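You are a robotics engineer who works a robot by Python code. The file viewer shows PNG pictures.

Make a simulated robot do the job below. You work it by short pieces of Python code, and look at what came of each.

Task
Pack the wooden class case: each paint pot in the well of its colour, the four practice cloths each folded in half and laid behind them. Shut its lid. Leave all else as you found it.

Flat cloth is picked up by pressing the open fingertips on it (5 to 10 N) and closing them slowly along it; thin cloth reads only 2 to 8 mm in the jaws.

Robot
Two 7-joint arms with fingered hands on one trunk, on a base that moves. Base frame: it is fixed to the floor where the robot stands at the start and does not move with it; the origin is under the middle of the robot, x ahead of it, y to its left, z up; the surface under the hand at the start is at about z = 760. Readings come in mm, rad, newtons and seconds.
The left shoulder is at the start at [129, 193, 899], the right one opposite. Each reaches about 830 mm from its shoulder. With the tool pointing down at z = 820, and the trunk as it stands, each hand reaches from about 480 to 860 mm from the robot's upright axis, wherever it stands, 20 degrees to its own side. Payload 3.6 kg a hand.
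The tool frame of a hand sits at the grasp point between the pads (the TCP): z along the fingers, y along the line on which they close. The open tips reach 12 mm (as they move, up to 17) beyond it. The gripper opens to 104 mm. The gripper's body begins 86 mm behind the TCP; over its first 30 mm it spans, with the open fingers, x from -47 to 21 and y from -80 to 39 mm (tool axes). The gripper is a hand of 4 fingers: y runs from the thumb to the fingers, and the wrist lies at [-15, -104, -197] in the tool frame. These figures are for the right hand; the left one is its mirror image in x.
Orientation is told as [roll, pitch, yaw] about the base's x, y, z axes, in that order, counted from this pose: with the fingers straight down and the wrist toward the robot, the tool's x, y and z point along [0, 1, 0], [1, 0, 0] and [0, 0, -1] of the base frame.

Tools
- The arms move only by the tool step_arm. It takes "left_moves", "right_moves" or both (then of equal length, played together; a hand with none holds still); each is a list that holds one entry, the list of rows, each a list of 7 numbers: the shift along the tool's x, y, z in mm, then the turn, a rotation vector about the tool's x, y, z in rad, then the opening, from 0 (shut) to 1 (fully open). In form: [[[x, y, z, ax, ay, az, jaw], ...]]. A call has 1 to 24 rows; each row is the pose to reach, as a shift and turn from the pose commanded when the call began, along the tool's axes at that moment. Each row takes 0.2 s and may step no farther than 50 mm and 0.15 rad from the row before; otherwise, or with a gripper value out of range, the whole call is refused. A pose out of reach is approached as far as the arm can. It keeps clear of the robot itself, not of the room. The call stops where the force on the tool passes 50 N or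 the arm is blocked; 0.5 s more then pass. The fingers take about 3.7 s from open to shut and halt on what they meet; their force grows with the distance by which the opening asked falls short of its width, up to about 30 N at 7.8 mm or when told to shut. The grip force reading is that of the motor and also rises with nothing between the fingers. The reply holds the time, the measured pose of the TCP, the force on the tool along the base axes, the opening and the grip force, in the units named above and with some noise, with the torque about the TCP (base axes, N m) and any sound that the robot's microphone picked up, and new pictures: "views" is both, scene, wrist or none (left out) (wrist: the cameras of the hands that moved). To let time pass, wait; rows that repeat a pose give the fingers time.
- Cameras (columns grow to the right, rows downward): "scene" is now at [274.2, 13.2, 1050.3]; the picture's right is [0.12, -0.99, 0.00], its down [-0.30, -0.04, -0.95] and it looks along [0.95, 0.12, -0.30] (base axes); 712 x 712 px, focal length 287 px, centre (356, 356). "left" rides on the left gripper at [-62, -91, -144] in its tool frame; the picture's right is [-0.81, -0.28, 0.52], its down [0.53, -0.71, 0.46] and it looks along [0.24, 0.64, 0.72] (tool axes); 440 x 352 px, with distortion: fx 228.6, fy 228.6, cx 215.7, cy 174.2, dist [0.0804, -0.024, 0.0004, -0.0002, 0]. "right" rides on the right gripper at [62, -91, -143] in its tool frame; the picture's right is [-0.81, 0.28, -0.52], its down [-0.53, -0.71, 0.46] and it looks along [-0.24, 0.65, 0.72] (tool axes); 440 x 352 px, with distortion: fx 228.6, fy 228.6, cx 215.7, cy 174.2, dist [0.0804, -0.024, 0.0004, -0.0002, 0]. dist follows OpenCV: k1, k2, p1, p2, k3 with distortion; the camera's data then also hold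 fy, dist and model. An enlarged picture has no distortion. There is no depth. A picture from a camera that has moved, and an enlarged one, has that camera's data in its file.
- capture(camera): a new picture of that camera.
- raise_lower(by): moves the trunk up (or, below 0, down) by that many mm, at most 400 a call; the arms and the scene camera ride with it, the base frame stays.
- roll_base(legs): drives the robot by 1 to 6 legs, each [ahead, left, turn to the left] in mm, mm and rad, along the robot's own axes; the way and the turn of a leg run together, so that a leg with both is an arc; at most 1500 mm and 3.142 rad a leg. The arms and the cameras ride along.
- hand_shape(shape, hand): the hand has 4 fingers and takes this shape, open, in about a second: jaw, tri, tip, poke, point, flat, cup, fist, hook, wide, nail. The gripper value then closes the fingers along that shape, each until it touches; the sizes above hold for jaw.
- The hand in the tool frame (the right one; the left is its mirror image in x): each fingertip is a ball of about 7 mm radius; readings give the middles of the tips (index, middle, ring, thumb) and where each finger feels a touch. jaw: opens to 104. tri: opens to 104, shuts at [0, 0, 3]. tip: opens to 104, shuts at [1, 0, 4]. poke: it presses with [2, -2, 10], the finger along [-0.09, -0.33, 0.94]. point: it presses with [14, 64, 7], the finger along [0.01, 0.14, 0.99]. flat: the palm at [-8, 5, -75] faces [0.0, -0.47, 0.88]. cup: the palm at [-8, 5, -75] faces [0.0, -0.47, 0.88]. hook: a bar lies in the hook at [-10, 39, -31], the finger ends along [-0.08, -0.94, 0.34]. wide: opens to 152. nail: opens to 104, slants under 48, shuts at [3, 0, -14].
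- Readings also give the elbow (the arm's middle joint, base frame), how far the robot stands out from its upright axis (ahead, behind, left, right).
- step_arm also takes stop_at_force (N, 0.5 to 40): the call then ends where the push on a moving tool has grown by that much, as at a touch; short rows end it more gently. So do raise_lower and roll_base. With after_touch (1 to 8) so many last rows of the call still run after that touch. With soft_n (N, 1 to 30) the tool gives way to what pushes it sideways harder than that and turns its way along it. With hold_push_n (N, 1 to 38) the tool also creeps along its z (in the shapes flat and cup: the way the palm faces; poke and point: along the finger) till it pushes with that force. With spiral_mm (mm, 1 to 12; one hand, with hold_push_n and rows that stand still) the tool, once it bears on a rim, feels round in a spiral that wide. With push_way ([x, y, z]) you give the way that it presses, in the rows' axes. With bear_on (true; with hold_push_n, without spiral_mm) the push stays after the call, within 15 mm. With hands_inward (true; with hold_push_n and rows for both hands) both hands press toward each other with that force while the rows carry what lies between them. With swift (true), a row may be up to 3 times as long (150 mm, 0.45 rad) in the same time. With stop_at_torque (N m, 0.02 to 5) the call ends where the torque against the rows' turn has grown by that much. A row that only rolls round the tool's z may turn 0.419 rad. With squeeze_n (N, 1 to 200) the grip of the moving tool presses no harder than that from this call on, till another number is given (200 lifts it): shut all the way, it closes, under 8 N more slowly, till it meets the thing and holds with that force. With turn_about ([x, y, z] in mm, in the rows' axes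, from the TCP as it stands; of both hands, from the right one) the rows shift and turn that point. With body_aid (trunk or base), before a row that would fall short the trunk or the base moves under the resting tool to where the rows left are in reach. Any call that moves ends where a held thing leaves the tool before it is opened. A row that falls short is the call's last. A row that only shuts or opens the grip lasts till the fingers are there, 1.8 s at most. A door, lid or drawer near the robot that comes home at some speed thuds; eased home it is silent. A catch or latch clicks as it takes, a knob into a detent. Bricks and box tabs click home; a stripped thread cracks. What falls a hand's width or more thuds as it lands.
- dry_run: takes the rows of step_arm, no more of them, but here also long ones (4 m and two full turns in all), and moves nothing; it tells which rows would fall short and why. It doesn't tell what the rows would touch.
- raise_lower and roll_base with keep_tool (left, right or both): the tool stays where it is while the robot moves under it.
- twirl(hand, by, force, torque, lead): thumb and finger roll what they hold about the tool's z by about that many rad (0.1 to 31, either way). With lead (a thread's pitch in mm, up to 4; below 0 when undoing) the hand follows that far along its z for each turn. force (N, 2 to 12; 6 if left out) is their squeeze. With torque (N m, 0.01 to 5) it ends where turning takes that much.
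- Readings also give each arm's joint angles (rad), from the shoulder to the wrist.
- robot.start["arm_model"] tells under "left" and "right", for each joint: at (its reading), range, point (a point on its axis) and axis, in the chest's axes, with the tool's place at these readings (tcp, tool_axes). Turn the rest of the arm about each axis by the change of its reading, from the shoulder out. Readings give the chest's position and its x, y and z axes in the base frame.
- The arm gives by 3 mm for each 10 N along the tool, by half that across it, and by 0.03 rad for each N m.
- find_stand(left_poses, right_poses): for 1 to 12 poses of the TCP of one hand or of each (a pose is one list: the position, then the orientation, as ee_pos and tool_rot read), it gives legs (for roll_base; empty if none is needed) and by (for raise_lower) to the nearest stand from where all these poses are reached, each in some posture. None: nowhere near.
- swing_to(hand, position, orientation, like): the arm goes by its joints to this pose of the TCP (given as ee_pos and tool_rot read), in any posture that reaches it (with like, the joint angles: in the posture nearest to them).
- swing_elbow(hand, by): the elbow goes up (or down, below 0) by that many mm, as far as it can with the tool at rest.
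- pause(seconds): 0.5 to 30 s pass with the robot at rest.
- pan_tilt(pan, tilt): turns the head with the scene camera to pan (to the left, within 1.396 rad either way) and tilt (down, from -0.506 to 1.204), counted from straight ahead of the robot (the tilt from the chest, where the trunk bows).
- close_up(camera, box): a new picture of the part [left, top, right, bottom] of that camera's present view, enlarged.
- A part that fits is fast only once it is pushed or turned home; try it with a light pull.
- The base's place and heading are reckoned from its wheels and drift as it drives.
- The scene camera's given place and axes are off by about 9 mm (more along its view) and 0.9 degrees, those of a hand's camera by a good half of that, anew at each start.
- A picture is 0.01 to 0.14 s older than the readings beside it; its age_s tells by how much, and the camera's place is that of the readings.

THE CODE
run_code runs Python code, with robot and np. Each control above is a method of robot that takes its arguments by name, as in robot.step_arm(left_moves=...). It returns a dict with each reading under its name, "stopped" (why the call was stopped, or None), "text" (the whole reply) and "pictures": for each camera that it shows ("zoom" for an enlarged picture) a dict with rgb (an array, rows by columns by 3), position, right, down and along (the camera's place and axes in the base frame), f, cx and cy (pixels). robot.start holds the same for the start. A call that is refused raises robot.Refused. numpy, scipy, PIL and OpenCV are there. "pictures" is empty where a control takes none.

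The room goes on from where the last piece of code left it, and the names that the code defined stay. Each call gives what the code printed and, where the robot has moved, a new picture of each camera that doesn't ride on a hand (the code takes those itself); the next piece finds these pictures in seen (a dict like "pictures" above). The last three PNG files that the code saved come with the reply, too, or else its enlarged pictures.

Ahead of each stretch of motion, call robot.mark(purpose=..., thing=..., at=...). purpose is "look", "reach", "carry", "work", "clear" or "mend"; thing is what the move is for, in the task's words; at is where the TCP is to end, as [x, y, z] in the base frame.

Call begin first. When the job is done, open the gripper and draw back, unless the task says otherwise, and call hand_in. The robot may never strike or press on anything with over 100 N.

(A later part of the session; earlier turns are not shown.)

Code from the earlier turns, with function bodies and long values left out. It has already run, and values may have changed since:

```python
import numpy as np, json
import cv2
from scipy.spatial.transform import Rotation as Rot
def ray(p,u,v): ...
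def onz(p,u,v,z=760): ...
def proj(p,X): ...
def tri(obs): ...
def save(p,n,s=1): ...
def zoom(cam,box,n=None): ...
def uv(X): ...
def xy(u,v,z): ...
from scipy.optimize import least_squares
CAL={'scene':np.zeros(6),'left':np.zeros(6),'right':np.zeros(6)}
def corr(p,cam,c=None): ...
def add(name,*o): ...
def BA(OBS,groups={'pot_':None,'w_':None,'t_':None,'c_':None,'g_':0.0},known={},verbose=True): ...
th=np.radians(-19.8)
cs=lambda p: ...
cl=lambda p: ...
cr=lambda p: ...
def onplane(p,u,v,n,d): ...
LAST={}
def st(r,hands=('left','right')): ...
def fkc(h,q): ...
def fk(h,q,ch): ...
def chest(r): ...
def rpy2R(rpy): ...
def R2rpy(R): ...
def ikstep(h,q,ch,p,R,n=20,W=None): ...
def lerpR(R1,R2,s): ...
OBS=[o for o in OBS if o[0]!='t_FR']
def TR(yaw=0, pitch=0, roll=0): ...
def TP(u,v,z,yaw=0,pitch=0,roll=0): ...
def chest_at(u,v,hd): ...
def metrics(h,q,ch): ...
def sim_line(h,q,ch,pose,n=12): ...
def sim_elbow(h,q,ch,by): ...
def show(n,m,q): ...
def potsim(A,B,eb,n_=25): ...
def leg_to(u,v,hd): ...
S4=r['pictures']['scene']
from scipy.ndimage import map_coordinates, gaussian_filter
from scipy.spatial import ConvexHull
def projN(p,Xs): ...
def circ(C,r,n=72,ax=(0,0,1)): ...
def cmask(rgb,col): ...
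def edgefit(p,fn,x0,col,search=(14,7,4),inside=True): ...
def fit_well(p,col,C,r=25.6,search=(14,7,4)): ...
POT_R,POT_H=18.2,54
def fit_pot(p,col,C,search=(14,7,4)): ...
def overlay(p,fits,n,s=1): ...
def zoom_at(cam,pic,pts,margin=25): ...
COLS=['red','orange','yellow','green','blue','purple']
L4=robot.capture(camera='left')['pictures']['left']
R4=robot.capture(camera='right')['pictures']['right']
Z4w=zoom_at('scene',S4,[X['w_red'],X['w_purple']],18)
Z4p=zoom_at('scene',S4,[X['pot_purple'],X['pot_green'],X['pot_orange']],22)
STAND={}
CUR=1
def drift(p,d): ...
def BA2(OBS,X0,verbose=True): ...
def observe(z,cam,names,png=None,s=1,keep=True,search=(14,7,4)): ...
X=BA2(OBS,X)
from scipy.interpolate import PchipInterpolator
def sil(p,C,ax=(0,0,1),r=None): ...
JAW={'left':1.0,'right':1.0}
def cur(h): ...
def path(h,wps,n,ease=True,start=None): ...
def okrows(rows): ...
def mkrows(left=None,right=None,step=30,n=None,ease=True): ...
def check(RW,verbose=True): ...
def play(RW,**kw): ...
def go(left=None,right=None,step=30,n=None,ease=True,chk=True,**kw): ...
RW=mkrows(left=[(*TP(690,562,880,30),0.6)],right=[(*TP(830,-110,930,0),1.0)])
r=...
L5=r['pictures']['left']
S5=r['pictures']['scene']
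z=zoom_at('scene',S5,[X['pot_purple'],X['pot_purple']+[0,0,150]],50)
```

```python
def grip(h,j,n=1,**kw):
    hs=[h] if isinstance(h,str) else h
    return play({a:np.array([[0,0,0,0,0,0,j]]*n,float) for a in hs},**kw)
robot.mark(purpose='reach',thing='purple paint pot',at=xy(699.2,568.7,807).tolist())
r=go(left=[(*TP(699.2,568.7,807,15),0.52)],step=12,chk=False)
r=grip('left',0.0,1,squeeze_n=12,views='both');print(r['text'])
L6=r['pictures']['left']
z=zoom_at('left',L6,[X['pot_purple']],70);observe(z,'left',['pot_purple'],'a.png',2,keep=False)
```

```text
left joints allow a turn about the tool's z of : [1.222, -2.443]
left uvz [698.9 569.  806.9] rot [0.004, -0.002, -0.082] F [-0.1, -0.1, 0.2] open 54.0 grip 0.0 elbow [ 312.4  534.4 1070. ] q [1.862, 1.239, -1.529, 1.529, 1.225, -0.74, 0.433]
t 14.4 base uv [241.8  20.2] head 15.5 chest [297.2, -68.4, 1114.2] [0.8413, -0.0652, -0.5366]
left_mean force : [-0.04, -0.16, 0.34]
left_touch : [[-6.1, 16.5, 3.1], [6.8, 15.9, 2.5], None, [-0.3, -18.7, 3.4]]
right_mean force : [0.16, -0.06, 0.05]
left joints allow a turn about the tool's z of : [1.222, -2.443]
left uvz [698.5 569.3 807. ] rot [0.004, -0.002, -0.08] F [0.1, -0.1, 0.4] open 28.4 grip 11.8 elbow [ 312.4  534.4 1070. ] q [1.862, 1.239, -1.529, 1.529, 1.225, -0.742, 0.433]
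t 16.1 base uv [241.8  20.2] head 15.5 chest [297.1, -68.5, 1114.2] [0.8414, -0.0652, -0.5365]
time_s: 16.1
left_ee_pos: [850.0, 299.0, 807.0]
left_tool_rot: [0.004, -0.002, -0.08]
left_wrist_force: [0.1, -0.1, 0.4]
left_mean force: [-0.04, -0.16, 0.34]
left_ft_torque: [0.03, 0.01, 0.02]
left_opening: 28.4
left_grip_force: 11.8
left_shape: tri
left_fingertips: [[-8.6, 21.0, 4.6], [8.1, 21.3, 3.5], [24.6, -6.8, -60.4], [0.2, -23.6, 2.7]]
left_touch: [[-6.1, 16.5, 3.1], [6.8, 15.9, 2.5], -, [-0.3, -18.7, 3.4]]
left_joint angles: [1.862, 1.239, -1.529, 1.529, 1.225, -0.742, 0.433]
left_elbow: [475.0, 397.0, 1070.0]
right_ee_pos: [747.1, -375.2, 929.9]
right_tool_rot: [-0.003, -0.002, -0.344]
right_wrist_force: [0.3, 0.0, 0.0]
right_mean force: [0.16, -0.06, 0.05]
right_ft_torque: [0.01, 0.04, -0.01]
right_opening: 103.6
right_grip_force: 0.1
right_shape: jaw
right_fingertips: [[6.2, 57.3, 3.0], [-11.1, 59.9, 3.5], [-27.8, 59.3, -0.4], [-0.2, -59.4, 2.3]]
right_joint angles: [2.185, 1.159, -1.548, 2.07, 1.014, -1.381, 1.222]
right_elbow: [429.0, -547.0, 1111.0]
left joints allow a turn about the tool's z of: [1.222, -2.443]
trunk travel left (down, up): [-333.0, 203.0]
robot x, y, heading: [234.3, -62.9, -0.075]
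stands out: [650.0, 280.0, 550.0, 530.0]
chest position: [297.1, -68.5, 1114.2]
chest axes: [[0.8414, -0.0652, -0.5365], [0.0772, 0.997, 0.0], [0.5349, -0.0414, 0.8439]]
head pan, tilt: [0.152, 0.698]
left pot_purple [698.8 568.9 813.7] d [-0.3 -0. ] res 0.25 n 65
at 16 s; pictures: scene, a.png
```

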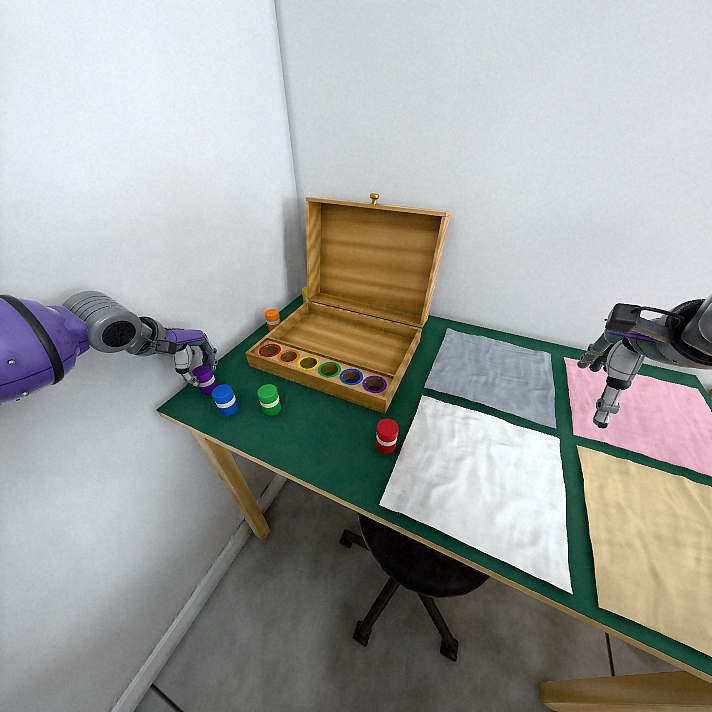

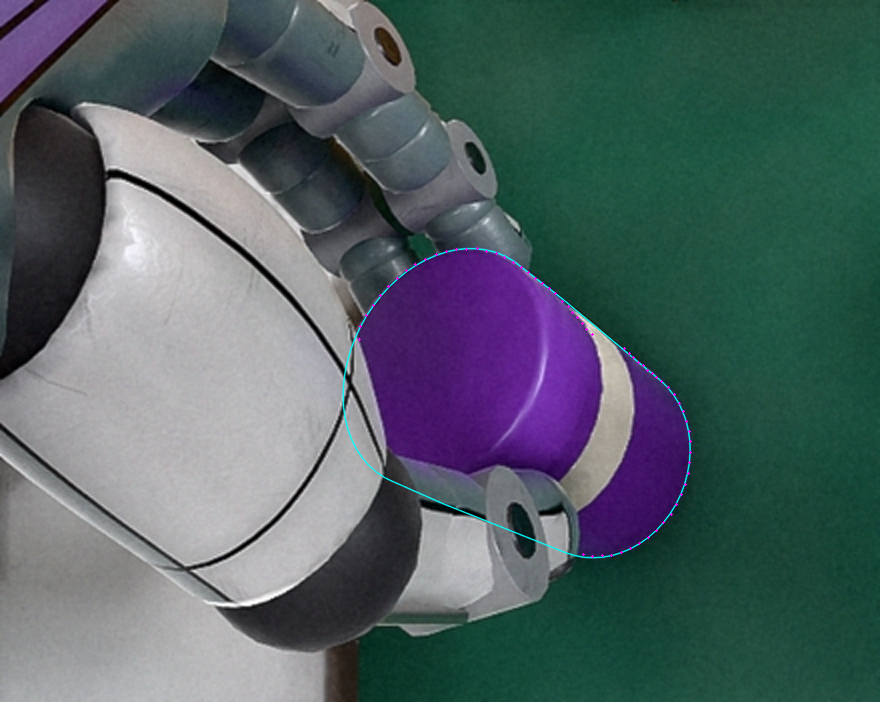

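```python
def fit_held(pics,col,C0,ax0=(0,0,1)):
    # joint fit of top centre and tilt in several corrected pictures
    x=np.r_[C0,0,0.];base=np.array(ax0,float)
    def pose(x): return x[:3],Rot.from_rotvec([x[3]/50,x[4]/50,0]).apply(base)
    for sr in (14,7,4,3):
        data=[];F=[]
        for p in pics:
            C,ax=pose(x);P3=sil(p,C,ax)
            _,P,E,e=None,None,None,None
            lab=gaussian_filter(cv2.cvtColor(p['rgb'],cv2.COLOR_RGB2LAB).astype(float),(1,1,0));lab[...,0]*=0.35
            M=gaussian_filter(cmask(p['rgb'],col).astype(float),1);H,W=M.shape
            P=projN(p,P3);T=np.roll(P,-1,0)-np.roll(P,1,0);N=np.c_[T[:,1],-T[:,0]];N/=np.linalg.norm(N,axis=1)[:,None]+1e-9
            if ((P-P.mean(0))*N).sum()<0:N=-N
            ts=np.arange(-sr,sr+.01,.25);Q=P[:,None]+ts[None,:,None]*N[:,None]
            g=lambda I,o:map_coordinates(I,[(Q+o*N[:,None])[...,1],(Q+o*N[:,None])[...,0]],order=1,mode='nearest')
            G=np.sqrt(sum((g(lab[...,k],1)-g(lab[...,k],-1))**2 for k in range(3)))*np.clip(g(M,-2.5)-g(M,2.5),0,1)
            ok=G.max(1)>4;E=Q[np.arange(len(P)),G.argmax(1)];data.append((p,P3-C,E,N,ok));F.append((None,P,E[ok]))
        def res(d):
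            Rr=Rot.from_rotvec([d[3]/50,d[4]/50,0])
            return np.r_[np.concatenate([((projN(p,Rr.apply(L_)+x[:3]+d[:3])-E)*N).sum(1)[ok] for p,L_,E,N,ok in data]),(x[2]+d[2]-C0[2])*1.0,(x[3:]+d[3:])*.3]
        o=least_squares(res,np.zeros(5),loss='cauchy',f_scale=max(.6,sr/6));x=x+o.x
    C,ax=pose(x);return C,ax,C-ax*POT_H,F,float(np.median(np.abs(o.fun)))
def measure_over(r,col,wells,top=6.7):
    Lp,Sp=r['pictures']['left'],r['pictures']['scene'];p,R=cur('left');C0=p+[0,0,top]
    zl=zoom_at('left',Lp,[C0,C0-[0,0,54],X['w_'+col]],42);zs=zoom_at('scene',Sp,[C0,X['w_'+col]],25)
    C,ax,B,F,e=fit_held([cl(zl),cs(zs)],col,C0)
    print('held top',uv(C),'bottom',uv(B),'tilt deg',np.degrees(uv(ax)[:2]),'res',round(e,2),'tcp',uv(p))
    overlay(zl,[F[0]],'a.png',2);overlay(zs,[F[1]],'b.png')
    ds=[]
    for w in wells:
        z=zoom_at('left',Lp,[X['w_'+w]],60);ds.append(observe(z,'left',['w_'+w],keep=False)['w_'+w]-X['w_'+w])
    return C,ax,B,ds
w=uv(X['w_purple'])
robot.mark(purpose='carry',thing='purple paint pot',at=xy(w[0],w[1],813).tolist())
r=go(left=[(*TP(699,567,850,15),0),(*TP(725,520,888,12),0),(*TP(820,270,885,2),0),(*TP(w[0],w[1],850,0),0)],step=28,views='both')
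C,ax,B,ds=measure_over(r,'purple',['purple'])
```

```text
left[16]     wall    22 tab   162 lim 0.79@4 err 0.0 elbow [ 505.  427. 1062.] [1.99, 0.52, -1.53, 1.57, 0.95, -1.09, 0.91]
dry: ['every row is in reach']
left_touch : [[-7.1, 15.9, 3.7], [7.4, 15.7, 2.7], None, [-0.2, -18.6, 3.1]]
left joints allow a turn about the tool's z of : [1.571, -1.92]
left uvz [834.6 229.9 850. ] rot [0.0, 0.0, -0.349] F [-0.1, -0.4, -0.5] open 28.6 grip 12.0 elbow [ 506.   427.7 1070. ] q [2.028, 0.524, -1.587, 1.571, 0.972, -1.066, 0.93]
t 19.8 base uv [241.8  20.2] head 15.5 chest [297.3, -68.5, 1112.8] [0.8406, -0.0651, -0.5377]
held top [837.2 231.1 854.1] bottom [834.7 230.1 800.2] tilt deg [2.6 1.1] res 0.37 tcp [834.6 229.9 850. ]
left w_purple [834.6 230.6 792.8] d [-0.1 -0.3] res 0.25 n 56
at 20 s; pictures: scene, a.png, b.png
```

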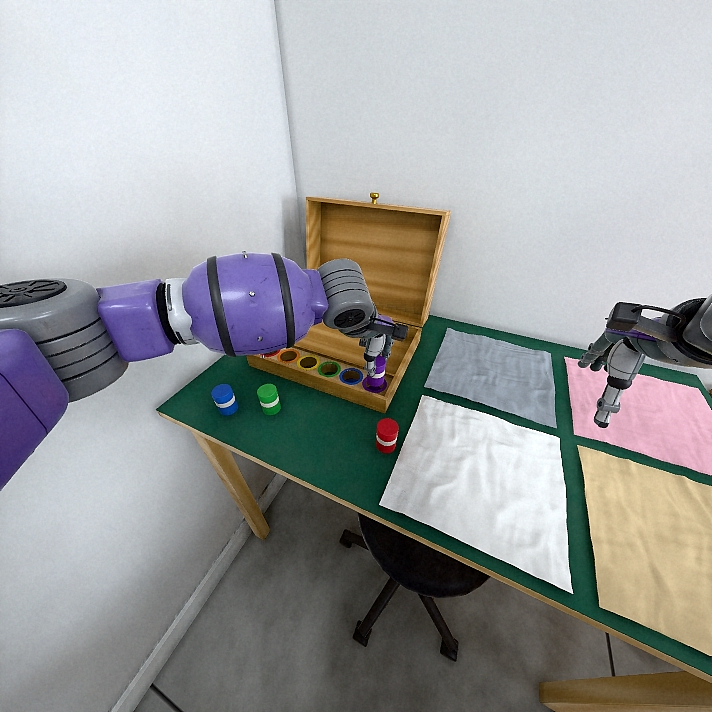

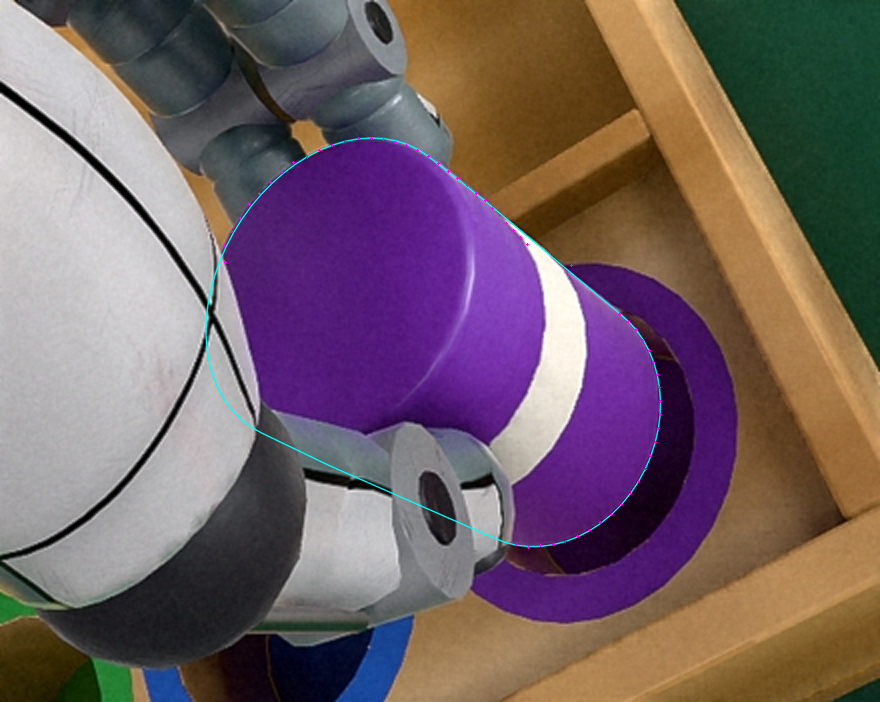

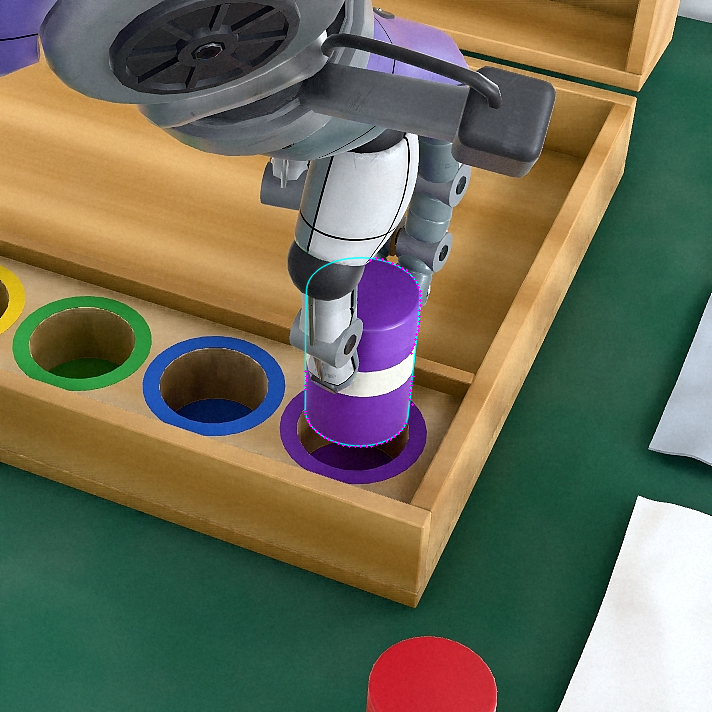

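```python
def shift(h,d,n,j=None,**kw):
    p,R=cur(h);j=JAW[h] if j is None else j
    return go(**{h:[(p+xy(*d),R,j)]},n=n,ease=False,chk=False,**kw)
r=shift('left',(-0.5,0.4,-38.5),8,stop_at_force=5,views='both')
z=zoom_at('scene',r['pictures']['scene'],[X['w_purple'],X['w_purple']+[0,0,40]],30);save(z,'a.png')
```

```text
STOPPED: stopped in row 8 (left hand): the force on the tool changed by as much as was asked; the commanded pose now lies on the row's line, as far along as the tool got
left_touch : [[-7.9, 16.1, 4.0], [7.4, 16.0, 4.4], None, [-1.3, -18.9, 3.3]]
left joints allow a turn about the tool's z of : [1.571, -1.745]
stopped in row 8 (left hand) : the force on the tool changed by as much as was asked; the commanded pose now lies on the row's line, as far along as the tool got
left uvz [834.7 230.9 815.2] rot [-0.002, 0.0, -0.349] F [0.3, -0.3, 1.0] open 26.8 grip 12.1 elbow [ 505.2  424.2 1051. ] q [1.96, 0.515, -1.597, 1.543, 0.906, -1.018, 0.944]
t 22.2 base uv [241.8  20.2] head 15.5 chest [297.2, -68.5, 1112.8] [0.8407, -0.0651, -0.5376]
at 22 s; pictures: scene, a.png
```

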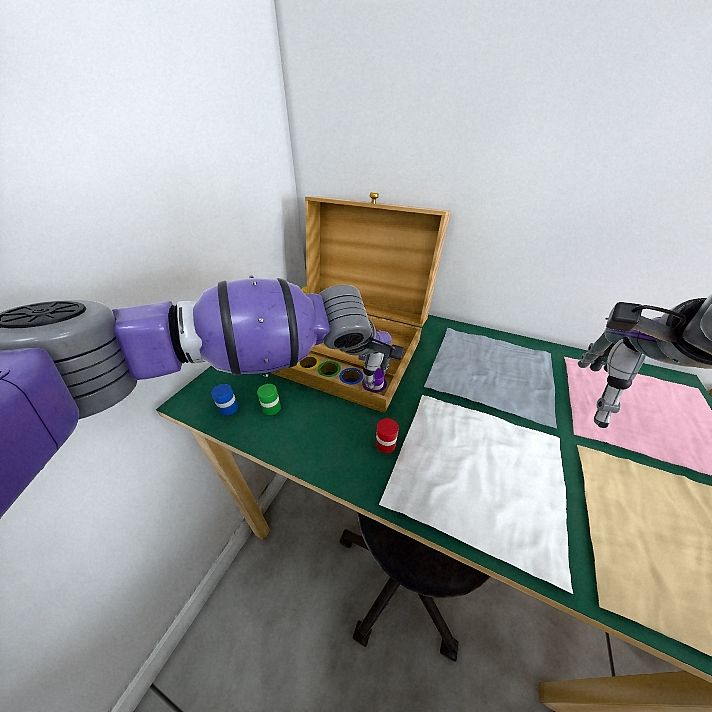

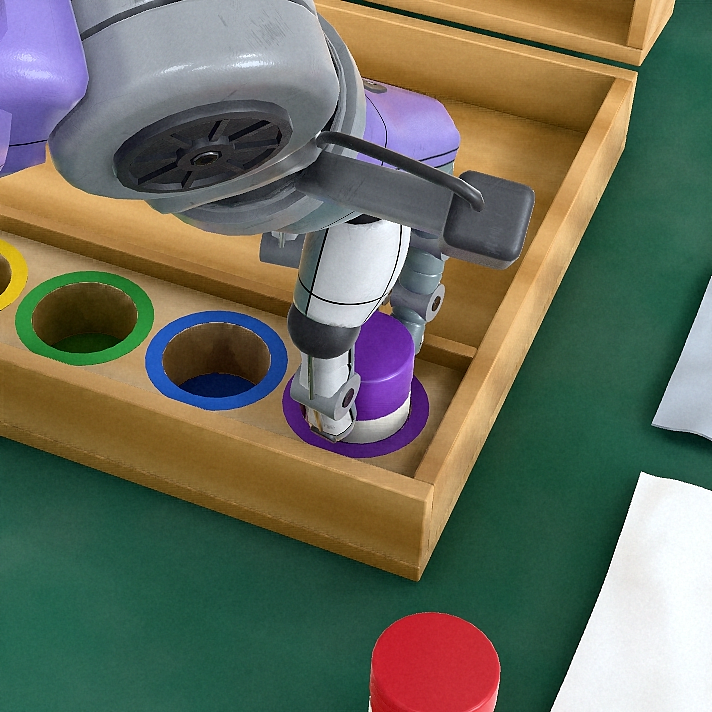

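```python
def release(col,j=0.5):
    robot.mark(purpose='clear',thing=col+' paint pot',at=(cur('left')[0]+[0,0,35]).tolist())
    return grip('left',j,1)
def reach_pot(col,yaw,via=None):
    p,R=cur('left');a=uv(p);b=uv(X['pot_'+col])
    robot.mark(purpose='reach',thing=col+' paint pot',at=xy(b[0],b[1],807).tolist())
    m=lambda s:a*(1-s)+b*s
    y0=np.degrees(LAST['left_tool_rot'][2]-th)
    wps=[(p+[0,0,26],R,.52),(*TP(*m(.15)[:2],860,y0*.85+yaw*.15),.55),(*TP(*m(.88)[:2],858,yaw),.55),(*TP(b[0],b[1],833,yaw),.55),(*TP(b[0],b[1],807,yaw),.52)]
    return go(left=wps,step=22,views='both')
release('purple')
r=reach_pot('blue',12)
z=zoom_at('left',r['pictures']['left'],[X['pot_blue']],70);o=observe(z,'left',['pot_blue'],'a.png',2,keep=False)
print('offset',uv(o['pot_blue']-cur('left')[0]))
z=zoom_at('scene',r['pictures']['scene'],[X['w_purple'],X['w_purple']+[0,0,40]],30);save(z,'b.png')
if np.linalg.norm((o['pot_blue']-cur('left')[0])[:2])<3: r=grip('left',0,1,squeeze_n=12)
```

```text
left_mean force : [0.25, -0.22, 0.46]
right_mean force : [0.07, 0.06, -0.12]
left joints allow a turn about the tool's z of : [1.571, -1.745]
left uvz [833.7 230.5 814.9] rot [-0.002, 0.0, -0.347] F [0.2, -0.2, 0.1] open 51.2 grip 0.0 elbow [ 504.8  425.1 1050. ] q [1.96, 0.517, -1.597, 1.546, 0.904, -1.021, 0.948]
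t 23.6 base uv [241.8  20.2] head 15.5 chest [297.3, -68.5, 1112.8] [0.8406, -0.0651, -0.5377]
left[17]     wall    29 tab   147 lim 0.59@4 err 0.0 elbow [ 293.  538. 1076.] [1.91, 1.31, -1.62, 1.87, 1.0, -0.8, 0.74]
dry: ['every row is in reach']
left joints allow a turn about the tool's z of : [2.967, -2.618]
left uvz [672.6 486.7 807.4] rot [-0.002, -0.005, -0.136] F [0.0, -0.1, 0.0] open 54.8 grip 0.0 elbow [ 291.2  537.4 1073. ] q [1.873, 1.311, -1.574, 1.873, 0.998, -0.806, 0.733]
t 27.4 base uv [241.8  20.2] head 15.5 chest [297.5, -68.4, 1112.5] [0.8404, -0.0651, -0.5381]
left pot_blue [673.  486.7 813.8] d [ 0.5 -0.2] res 0.66 n 90
offset [0.4 0.  6.4]
left_mean force : [0.07, -0.02, 0.14]
left_touch : [[-7.6, 15.9, 3.8], [8.0, 16.1, 3.7], None, [-0.8, -18.6, 2.0]]
right_mean force : [0.12, 0.25, -0.03]
left joints allow a turn about the tool's z of : [2.967, -2.618]
left uvz [672.5 486.7 807.7] rot [0.0, -0.005, -0.136] F [0.0, -0.1, 0.1] open 29.0 grip 12.0 elbow [ 291.2  537.4 1073. ] q [1.874, 1.311, -1.574, 1.873, 0.997, -0.808, 0.733]
t 29.3 base uv [241.8  20.2] head 15.5 chest [297.4, -68.5, 1112.5] [0.8404, -0.0651, -0.538]
at 29 s; pictures: scene, a.png, b.png
```

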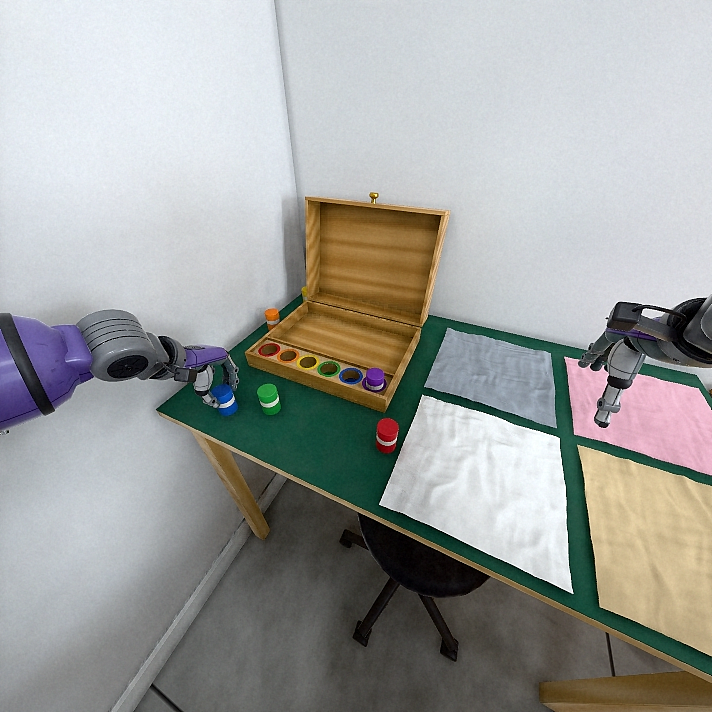

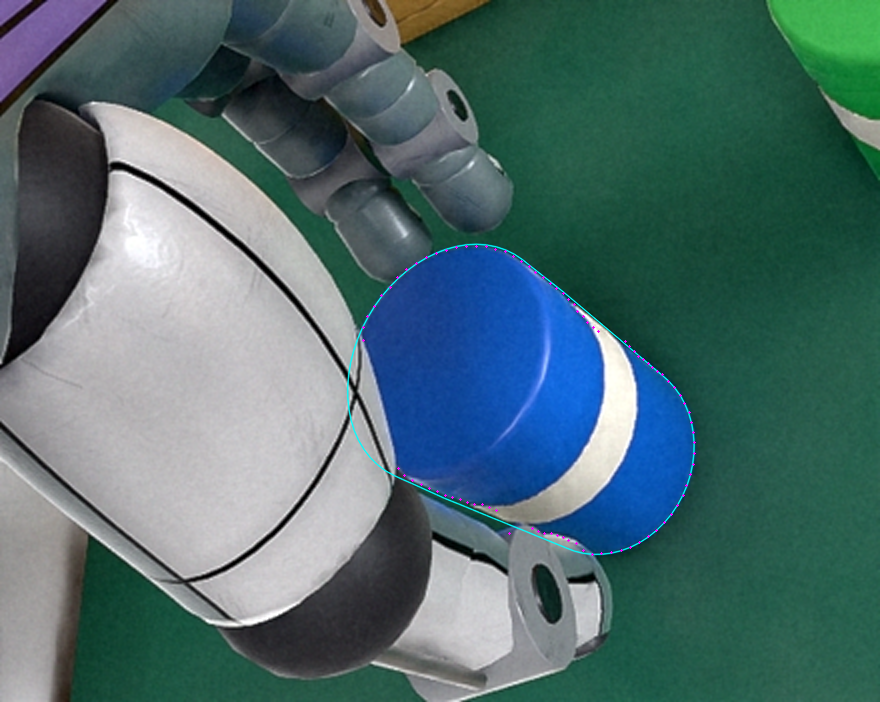

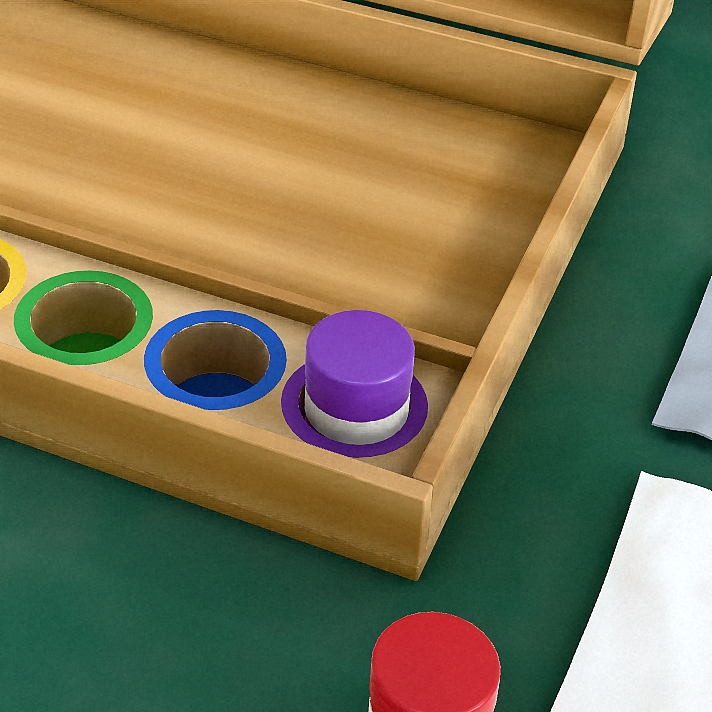

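```python
def carry_pot(col,yaw,zc=885):
    p,R=cur('left');a=uv(p);b=uv(X['w_'+col]);m=lambda s:a*(1-s)+b*s
    y0=np.degrees(LAST['left_tool_rot'][2]-th)
    robot.mark(purpose='carry',thing=col+' paint pot',at=xy(b[0],b[1],815).tolist())
    wps=[(p+[0,0,42],R,0),(*TP(*m(.18)[:2],zc,y0*.8+yaw*.2),0),(*TP(*m(.92)[:2],zc-3,yaw),0),(*TP(b[0],b[1],851,yaw),0)]
    return go(left=wps,step=24,views='both')
def insert_pot(r,col,wells=None,top=5):
    C,ax,B,ds=measure_over(r,col,wells or [col],top)
    W=X['w_'+col]+np.mean(ds,0);d=uv(W-B);print('to do',d)
    if np.linalg.norm(d[:2])>4 or np.degrees(np.linalg.norm(ax[:2]))>6: print('not inserting');return None
    p,R=cur('left');dz=B[2]-763.5;dd=np.r_[(W-B)[:2],0]
    r=go(left=[(p+dd-[0,0,4.5],R,0),(p+dd-[0,0,dz],R,0)],n=8,ease=False,chk=False,stop_at_force=5,views='both')
    return r
r=carry_pot('blue',2)
r=insert_pot(r,'blue')
```

```text
left[14]     wall    29 tab   163 lim 0.60@4 err 0.0 elbow [ 485.  450. 1065.] [2.0, 0.62, -1.53, 1.55, 1.0, -1.05, 0.83]
dry: ['every row is in reach']
left_touch : [[-7.9, 15.7, 4.2], [7.9, 16.3, 4.0], None, [-1.8, -19.4, 4.0]]
left joints allow a turn about the tool's z of : [1.396, -1.92]
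left uvz [835.1 284.7 850.1] rot [0.003, 0.007, -0.312] F [-0.2, -0.1, -0.6] open 29.2 grip 12.0 elbow [ 486.9  448.4 1070.1] q [2.023, 0.614, -1.569, 1.539, 1.016, -1.037, 0.836]
t 32.6 base uv [241.8  20.2] head 15.5 chest [297.4, -68.5, 1112.6] [0.8405, -0.0651, -0.5379]
held top [838.1 287.7 853.7] bottom [834.1 285.4 799.9] tilt deg [4.2 2.4] res 0.53 tcp [835.1 284.7 850.1]
left w_blue [834.8 285.1 792.8] d [0.2 0.3] res 0.25 n 57
to do [ 0.7 -0.4 -7.1]
left_touch : [[-8.1, 16.0, 3.5], [8.2, 15.9, 3.2], None, [-1.3, -19.2, 2.9]]
left joints allow a turn about the tool's z of : [1.396, -1.745]
left uvz [836.3 284.5 815.2] rot [0.003, 0.005, -0.311] F [-0.1, -0.1, 2.5] open 29.6 grip 11.8 elbow [ 487.3  444.3 1052. ] q [1.955, 0.599, -1.578, 1.504, 0.953, -0.983, 0.85]
t 34.5 base uv [241.8  20.2] head 15.5 chest [296.9, -68.5, 1112.7] [0.8408, -0.0651, -0.5375]
at 35 s; pictures: scene, a.png, b.png
```

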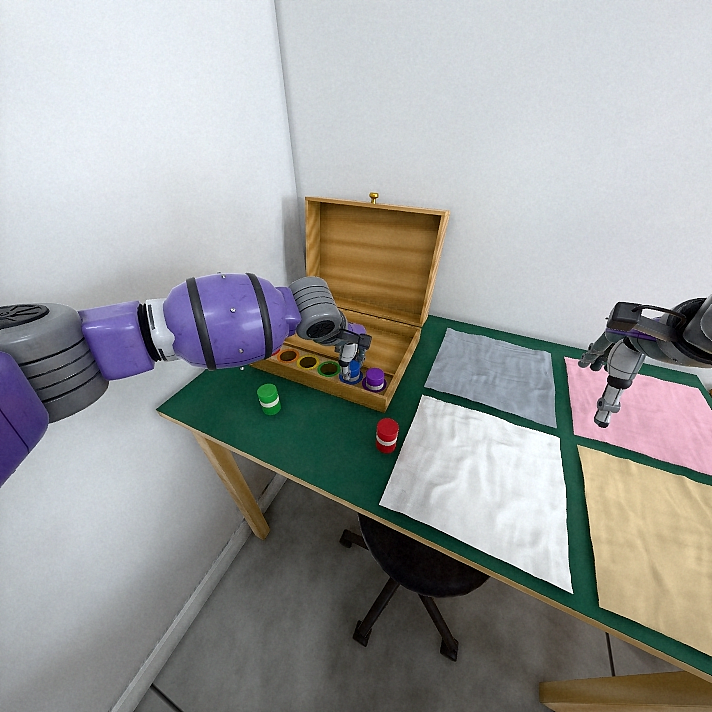

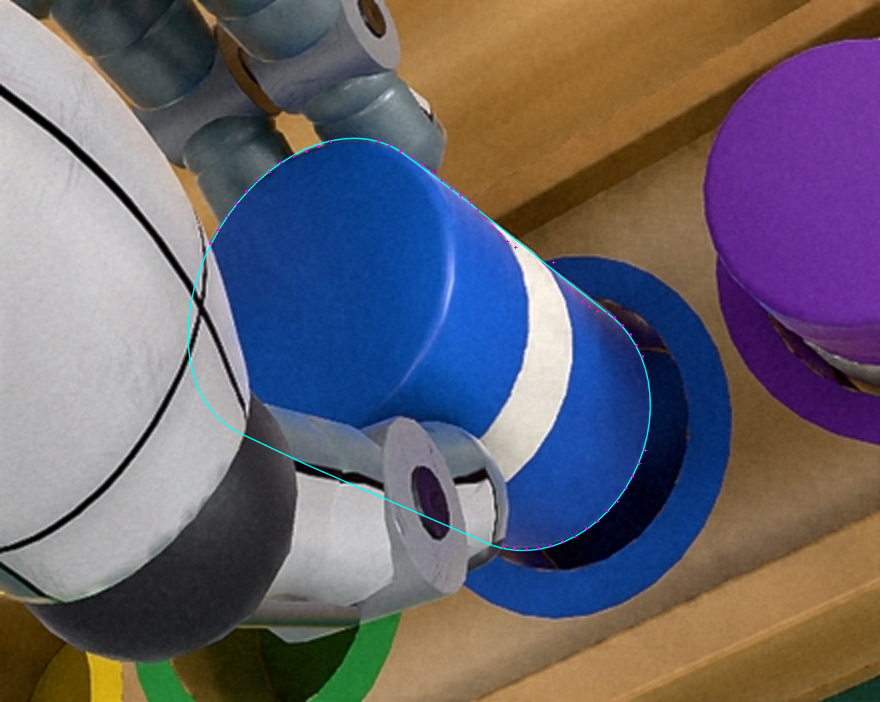

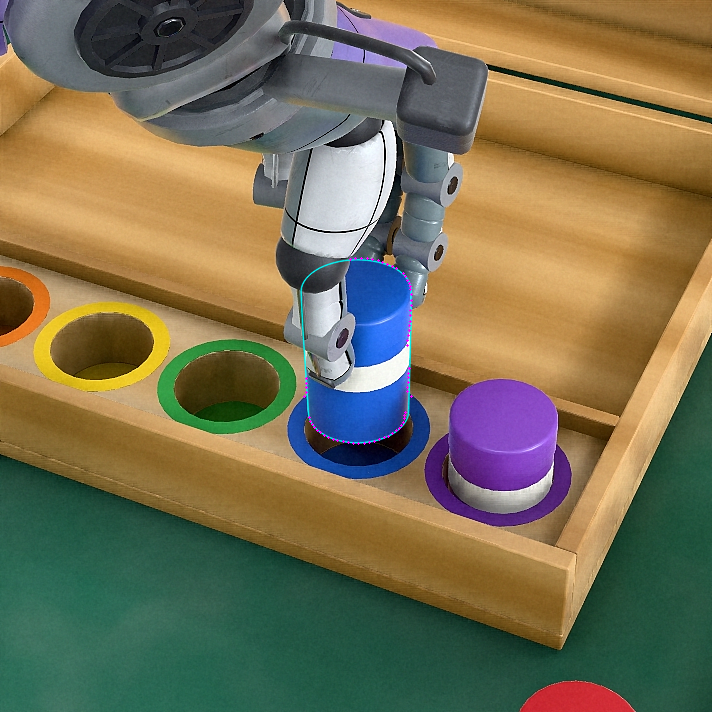

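```python
def take_pot(col,yaw):
    r=reach_pot(col,yaw)
    z=zoom_at('left',r['pictures']['left'],[X['pot_'+col]],70);o=observe(z,'left',['pot_'+col],'c.png',2,keep=False)
    off=o['pot_'+col]-cur('left')[0];print('offset',uv(off))
    if np.linalg.norm(off[:2])>3: raise RuntimeError('off centre')
    r=grip('left',0,1,squeeze_n=12)
    if not 22<r['left_opening']<36: raise RuntimeError('bad grip')
    return r
release('blue')
take_pot('green',5)
r=carry_pot('green',3)
r=insert_pot(r,'green')
```

```text
left_mean force : [-0.06, -0.08, 1.71]
left_touch : [None, [11.9, 32.2, 12.2], None, None]
right_mean force : [-0.03, 0.15, -0.13]
left joints allow a turn about the tool's z of : [1.396, -1.745]
left uvz [836.3 284.6 813.9] rot [0.003, 0.005, -0.311] F [0.2, -0.2, 1.6] open 53.6 grip 0.0 elbow [ 487.3  444.3 1051. ] q [1.953, 0.599, -1.578, 1.504, 0.953, -0.981, 0.852]
t 36.2 base uv [241.8  20.2] head 15.5 chest [297.2, -68.6, 1112.7] [0.8406, -0.0651, -0.5378]
left[12]     wall    39 tab   144 lim 0.59@4 err 0.0 elbow [ 346.  528. 1064.] [1.9, 1.13, -1.59, 1.9, 0.94, -0.88, 0.81]
dry: ['every row is in reach']
left joints allow a turn about the tool's z of : [3.142, -2.618]
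left uvz [709.3 407.1 805.7] rot [-0.002, -0.004, -0.258] F [0.1, -0.1, 0.2] open 52.8 grip 0.1 elbow [ 344.5  527.9 1062. ] q [1.888, 1.134, -1.583, 1.902, 0.93, -0.876, 0.812]
t 39.1 base uv [241.8  20.2] head 15.5 chest [297.3, -68.5, 1112.7] [0.8406, -0.0651, -0.5378]
left pot_green [710.1 406.6 813.8] d [ 0.2 -0.4] res 0.40 n 81
offset [ 0.8 -0.5  8.1]
left_mean force : [0.14, -0.15, 0.28]
left_touch : [[-6.7, 16.5, 2.9], [6.7, 15.9, 2.7], None, [0.6, -17.6, 0.9]]
right_mean force : [-0.02, 0.01, -0.16]
left joints allow a turn about the tool's z of : [3.142, -2.618]
left uvz [709.5 407.  805.7] rot [-0.002, -0.004, -0.258] F [0.1, -0.1, 0.2] open 29.6 grip 12.4 elbow [ 344.5  527.9 1062. ] q [1.888, 1.134, -1.583, 1.902, 0.929, -0.876, 0.813]
t 41.0 base uv [241.8  20.2] head 15.5 chest [297.4, -68.5, 1112.7] [0.8405, -0.0651, -0.5378]
left[10]     wall    38 tab   157 lim 0.58@4 err 0.0 elbow [ 466.  467. 1069.] [2.0, 0.7, -1.54, 1.49, 1.07, -0.99, 0.71]
dry: ['every row is in reach']
left_touch : [[-7.1, 16.9, 2.7], [6.9, 16.3, 3.3], None, [0.8, -18.3, 1.8]]
left joints allow a turn about the tool's z of : [1.396, -1.92]
left uvz [835.1 339.  850.9] rot [0.0, 0.009, -0.291] F [0.0, -0.2, -0.6] open 29.6 grip 12.1 elbow [ 467.8  466.  1072. ] q [2.023, 0.698, -1.559, 1.484, 1.087, -0.983, 0.71]
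t 43.5 base uv [241.8  20.2] head 15.5 chest [297.5, -68.5, 1112.1] [0.8402, -0.0651, -0.5384]
held top [838.4 341.2 857.6] bottom [833.4 340.  803.8] tilt deg [5.3 1.2] res 1.08 tcp [835.1 339.  850.9]
left w_green [835.9 339.  792.7] d [1.4 0.3] res 0.12 n 56
to do [  2.6  -1.  -11.1]
left_touch : [[-7.3, 16.3, 1.7], [6.2, 15.6, 3.4], None, [0.0, -18.6, 0.9]]
left joints allow a turn about the tool's z of : [1.222, -1.745]
left uvz [837.6 338.  812.8] rot [0.0, 0.005, -0.291] F [-1.0, 1.0, 3.6] open 29.6 grip 11.8 elbow [ 470.8  460.7 1052. ] q [1.95, 0.675, -1.566, 1.442, 1.026, -0.918, 0.726]
t 45.6 base uv [241.8  20.2] head 15.5 chest [297.1, -68.4, 1112.2] [0.8404, -0.0651, -0.538]
at 46 s; pictures: scene, c.png, a.png, b.png
```

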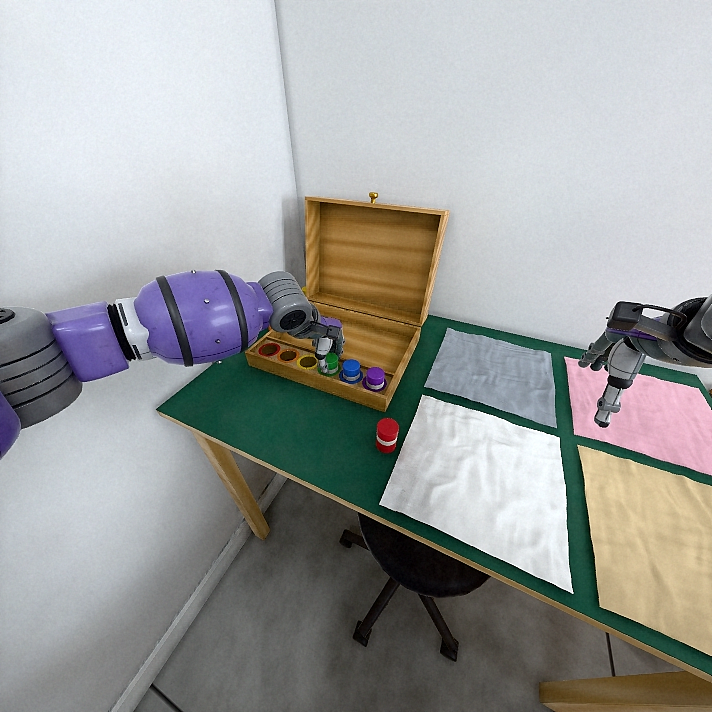

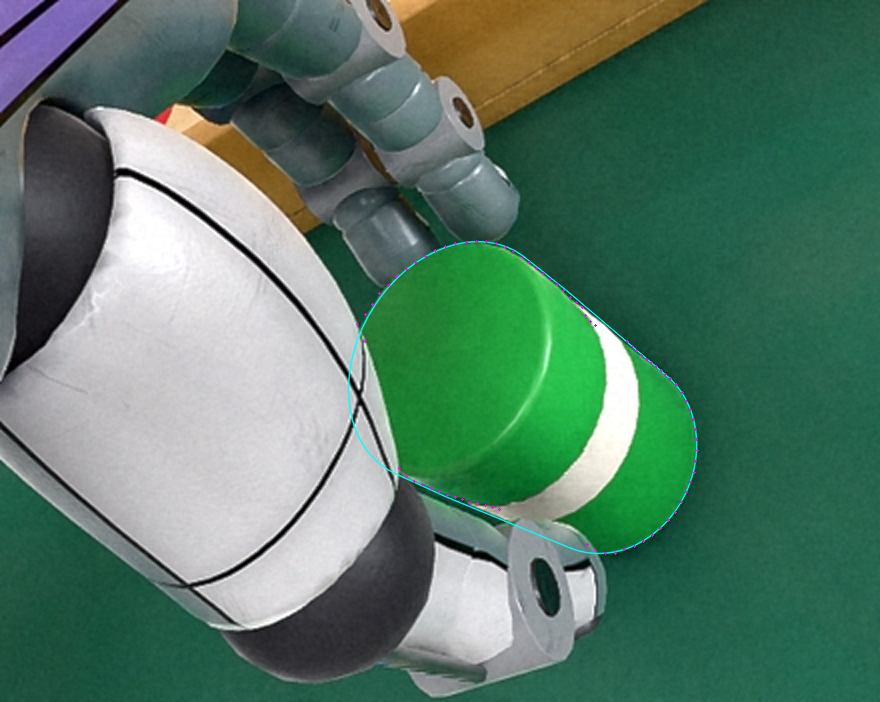

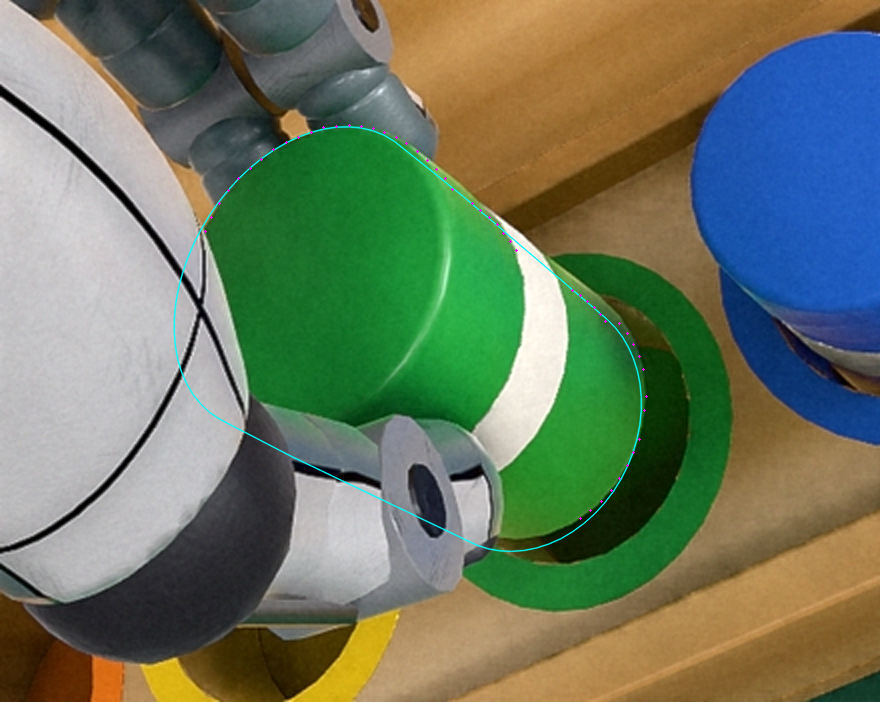

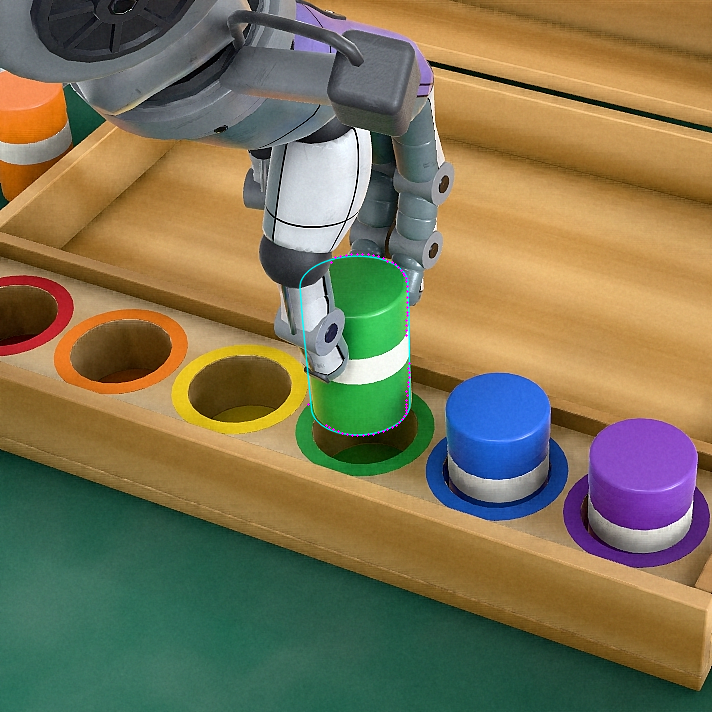

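```python
def release(col,j=0.5):
    robot.mark(purpose='clear',thing=col+' paint pot',at=(cur('left')[0]+[0,0,5]).tolist())
    up=cur('left')[1].T@np.array([0,0,1.])
    return play({'left':np.array([[*(up*z),0,0,0,j] for z in(0.5,1.5,3,4.5)],float)})
release('green')
take_pot('red',-5)
r=carry_pot('red',8,zc=890)
r=insert_pot(r,'red')
```

```text
left joints allow a turn about the tool's z of : [1.222, -1.92]
left uvz [837.4 337.3 815.3] rot [0.0, 0.007, -0.291] F [0.0, 0.0, 0.0] open 52.4 grip 0.1 elbow [ 470.8  460.7 1053. ] q [1.953, 0.675, -1.562, 1.445, 1.03, -0.927, 0.726]
t 48.5 base uv [241.8  20.2] head 15.5 chest [297.4, -68.5, 1112.1] [0.8402, -0.0651, -0.5383]
left[13]     wall   100 tab   143 lim 0.48@4 err 0.0 elbow [ 487.  441. 1037.] [1.91, 0.59, -1.63, 2.01, 0.71, -1.21, 1.22]
dry: ['every row is in reach']
left joints allow a turn about the tool's z of : [3.665, -2.094]
left uvz [726.5 164.7 806.3] rot [0.002, 0.002, -0.435] F [0.2, 0.1, 0.0] open 54.0 grip 0.0 elbow [ 486.4  440.8 1035. ] q [1.901, 0.59, -1.625, 2.011, 0.71, -1.216, 1.216]
t 51.6 base uv [241.8  20.2] head 15.5 chest [297.3, -68.6, 1112.6] [0.8405, -0.0651, -0.5379]
left pot_red [728.5 164.3 813.7] d [ 1.3 -0. ] res 0.61 n 90
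offset [ 2.  -0.4  7.4]
left_mean force : [0.21, 0.01, 0.19]
left_touch : [[-6.8, 17.2, 3.0], [6.7, 16.1, 3.0], None, [0.0, -19.1, 3.0]]
right_mean force : [0.09, -0.23, -0.17]
left joints allow a turn about the tool's z of : [3.665, -2.094]
left uvz [726.4 165.1 806.2] rot [0.002, 0.002, -0.435] F [0.2, 0.1, 0.2] open 29.2 grip 12.1 elbow [ 486.1  441.8 1035. ] q [1.901, 0.59, -1.625, 2.011, 0.71, -1.216, 1.215]
t 53.3 base uv [241.8  20.2] head 15.5 chest [297.4, -68.5, 1112.6] [0.8405, -0.0651, -0.538]
left[18]     wall    69 tab   154 lim 0.46@4 err 0.0 elbow [ 440.  486. 1068.] [1.98, 0.81, -1.47, 1.13, 1.33, -0.88, 0.25]
dry: ['every row is in reach']
left_touch : [[-7.0, 16.3, 3.3], [7.1, 16.5, 3.1], None, [-1.4, -18.9, 3.3]]
left joints allow a turn about the tool's z of : [0.698, -1.571]
left uvz [835.  501.3 851. ] rot [0.003, -0.007, -0.208] F [0.0, -0.3, -0.4] open 27.6 grip 11.8 elbow [ 439.2  486.5 1067. ] q [1.979, 0.806, -1.468, 1.129, 1.325, -0.876, 0.246]
t 57.4 base uv [241.8  20.2] head 15.5 chest [297.5, -68.5, 1112.3] [0.8403, -0.0651, -0.5382]
held top [836.4 501.9 857.7] bottom [834.6 500.  803.7] tilt deg [1.9 2. ] res 0.94 tcp [835.  501.3 851. ]
left w_red [837.2 501.5 792.7] d [3.  0.9] res 0.24 n 58
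to do [  2.6   1.5 -11. ]
left_touch : [[-7.7, 15.6, 2.8], [8.6, 16.4, 2.1], None, [1.2, -17.9, 2.2]]
left joints allow a turn about the tool's z of : [0.698, -1.571]
left uvz [837.8 502.1 813.2] rot [0.003, -0.01, -0.208] F [0.4, 0.3, 3.2] open 28.2 grip 12.0 elbow [ 444.7  480.  1049. ] q [1.908, 0.775, -1.461, 1.07, 1.309, -0.801, 0.227]
t 59.4 base uv [241.8  20.2] head 15.5 chest [297.1, -68.6, 1112.4] [0.8405, -0.065, -0.5378]
at 59 s; pictures: scene, c.png, a.png, b.png
```

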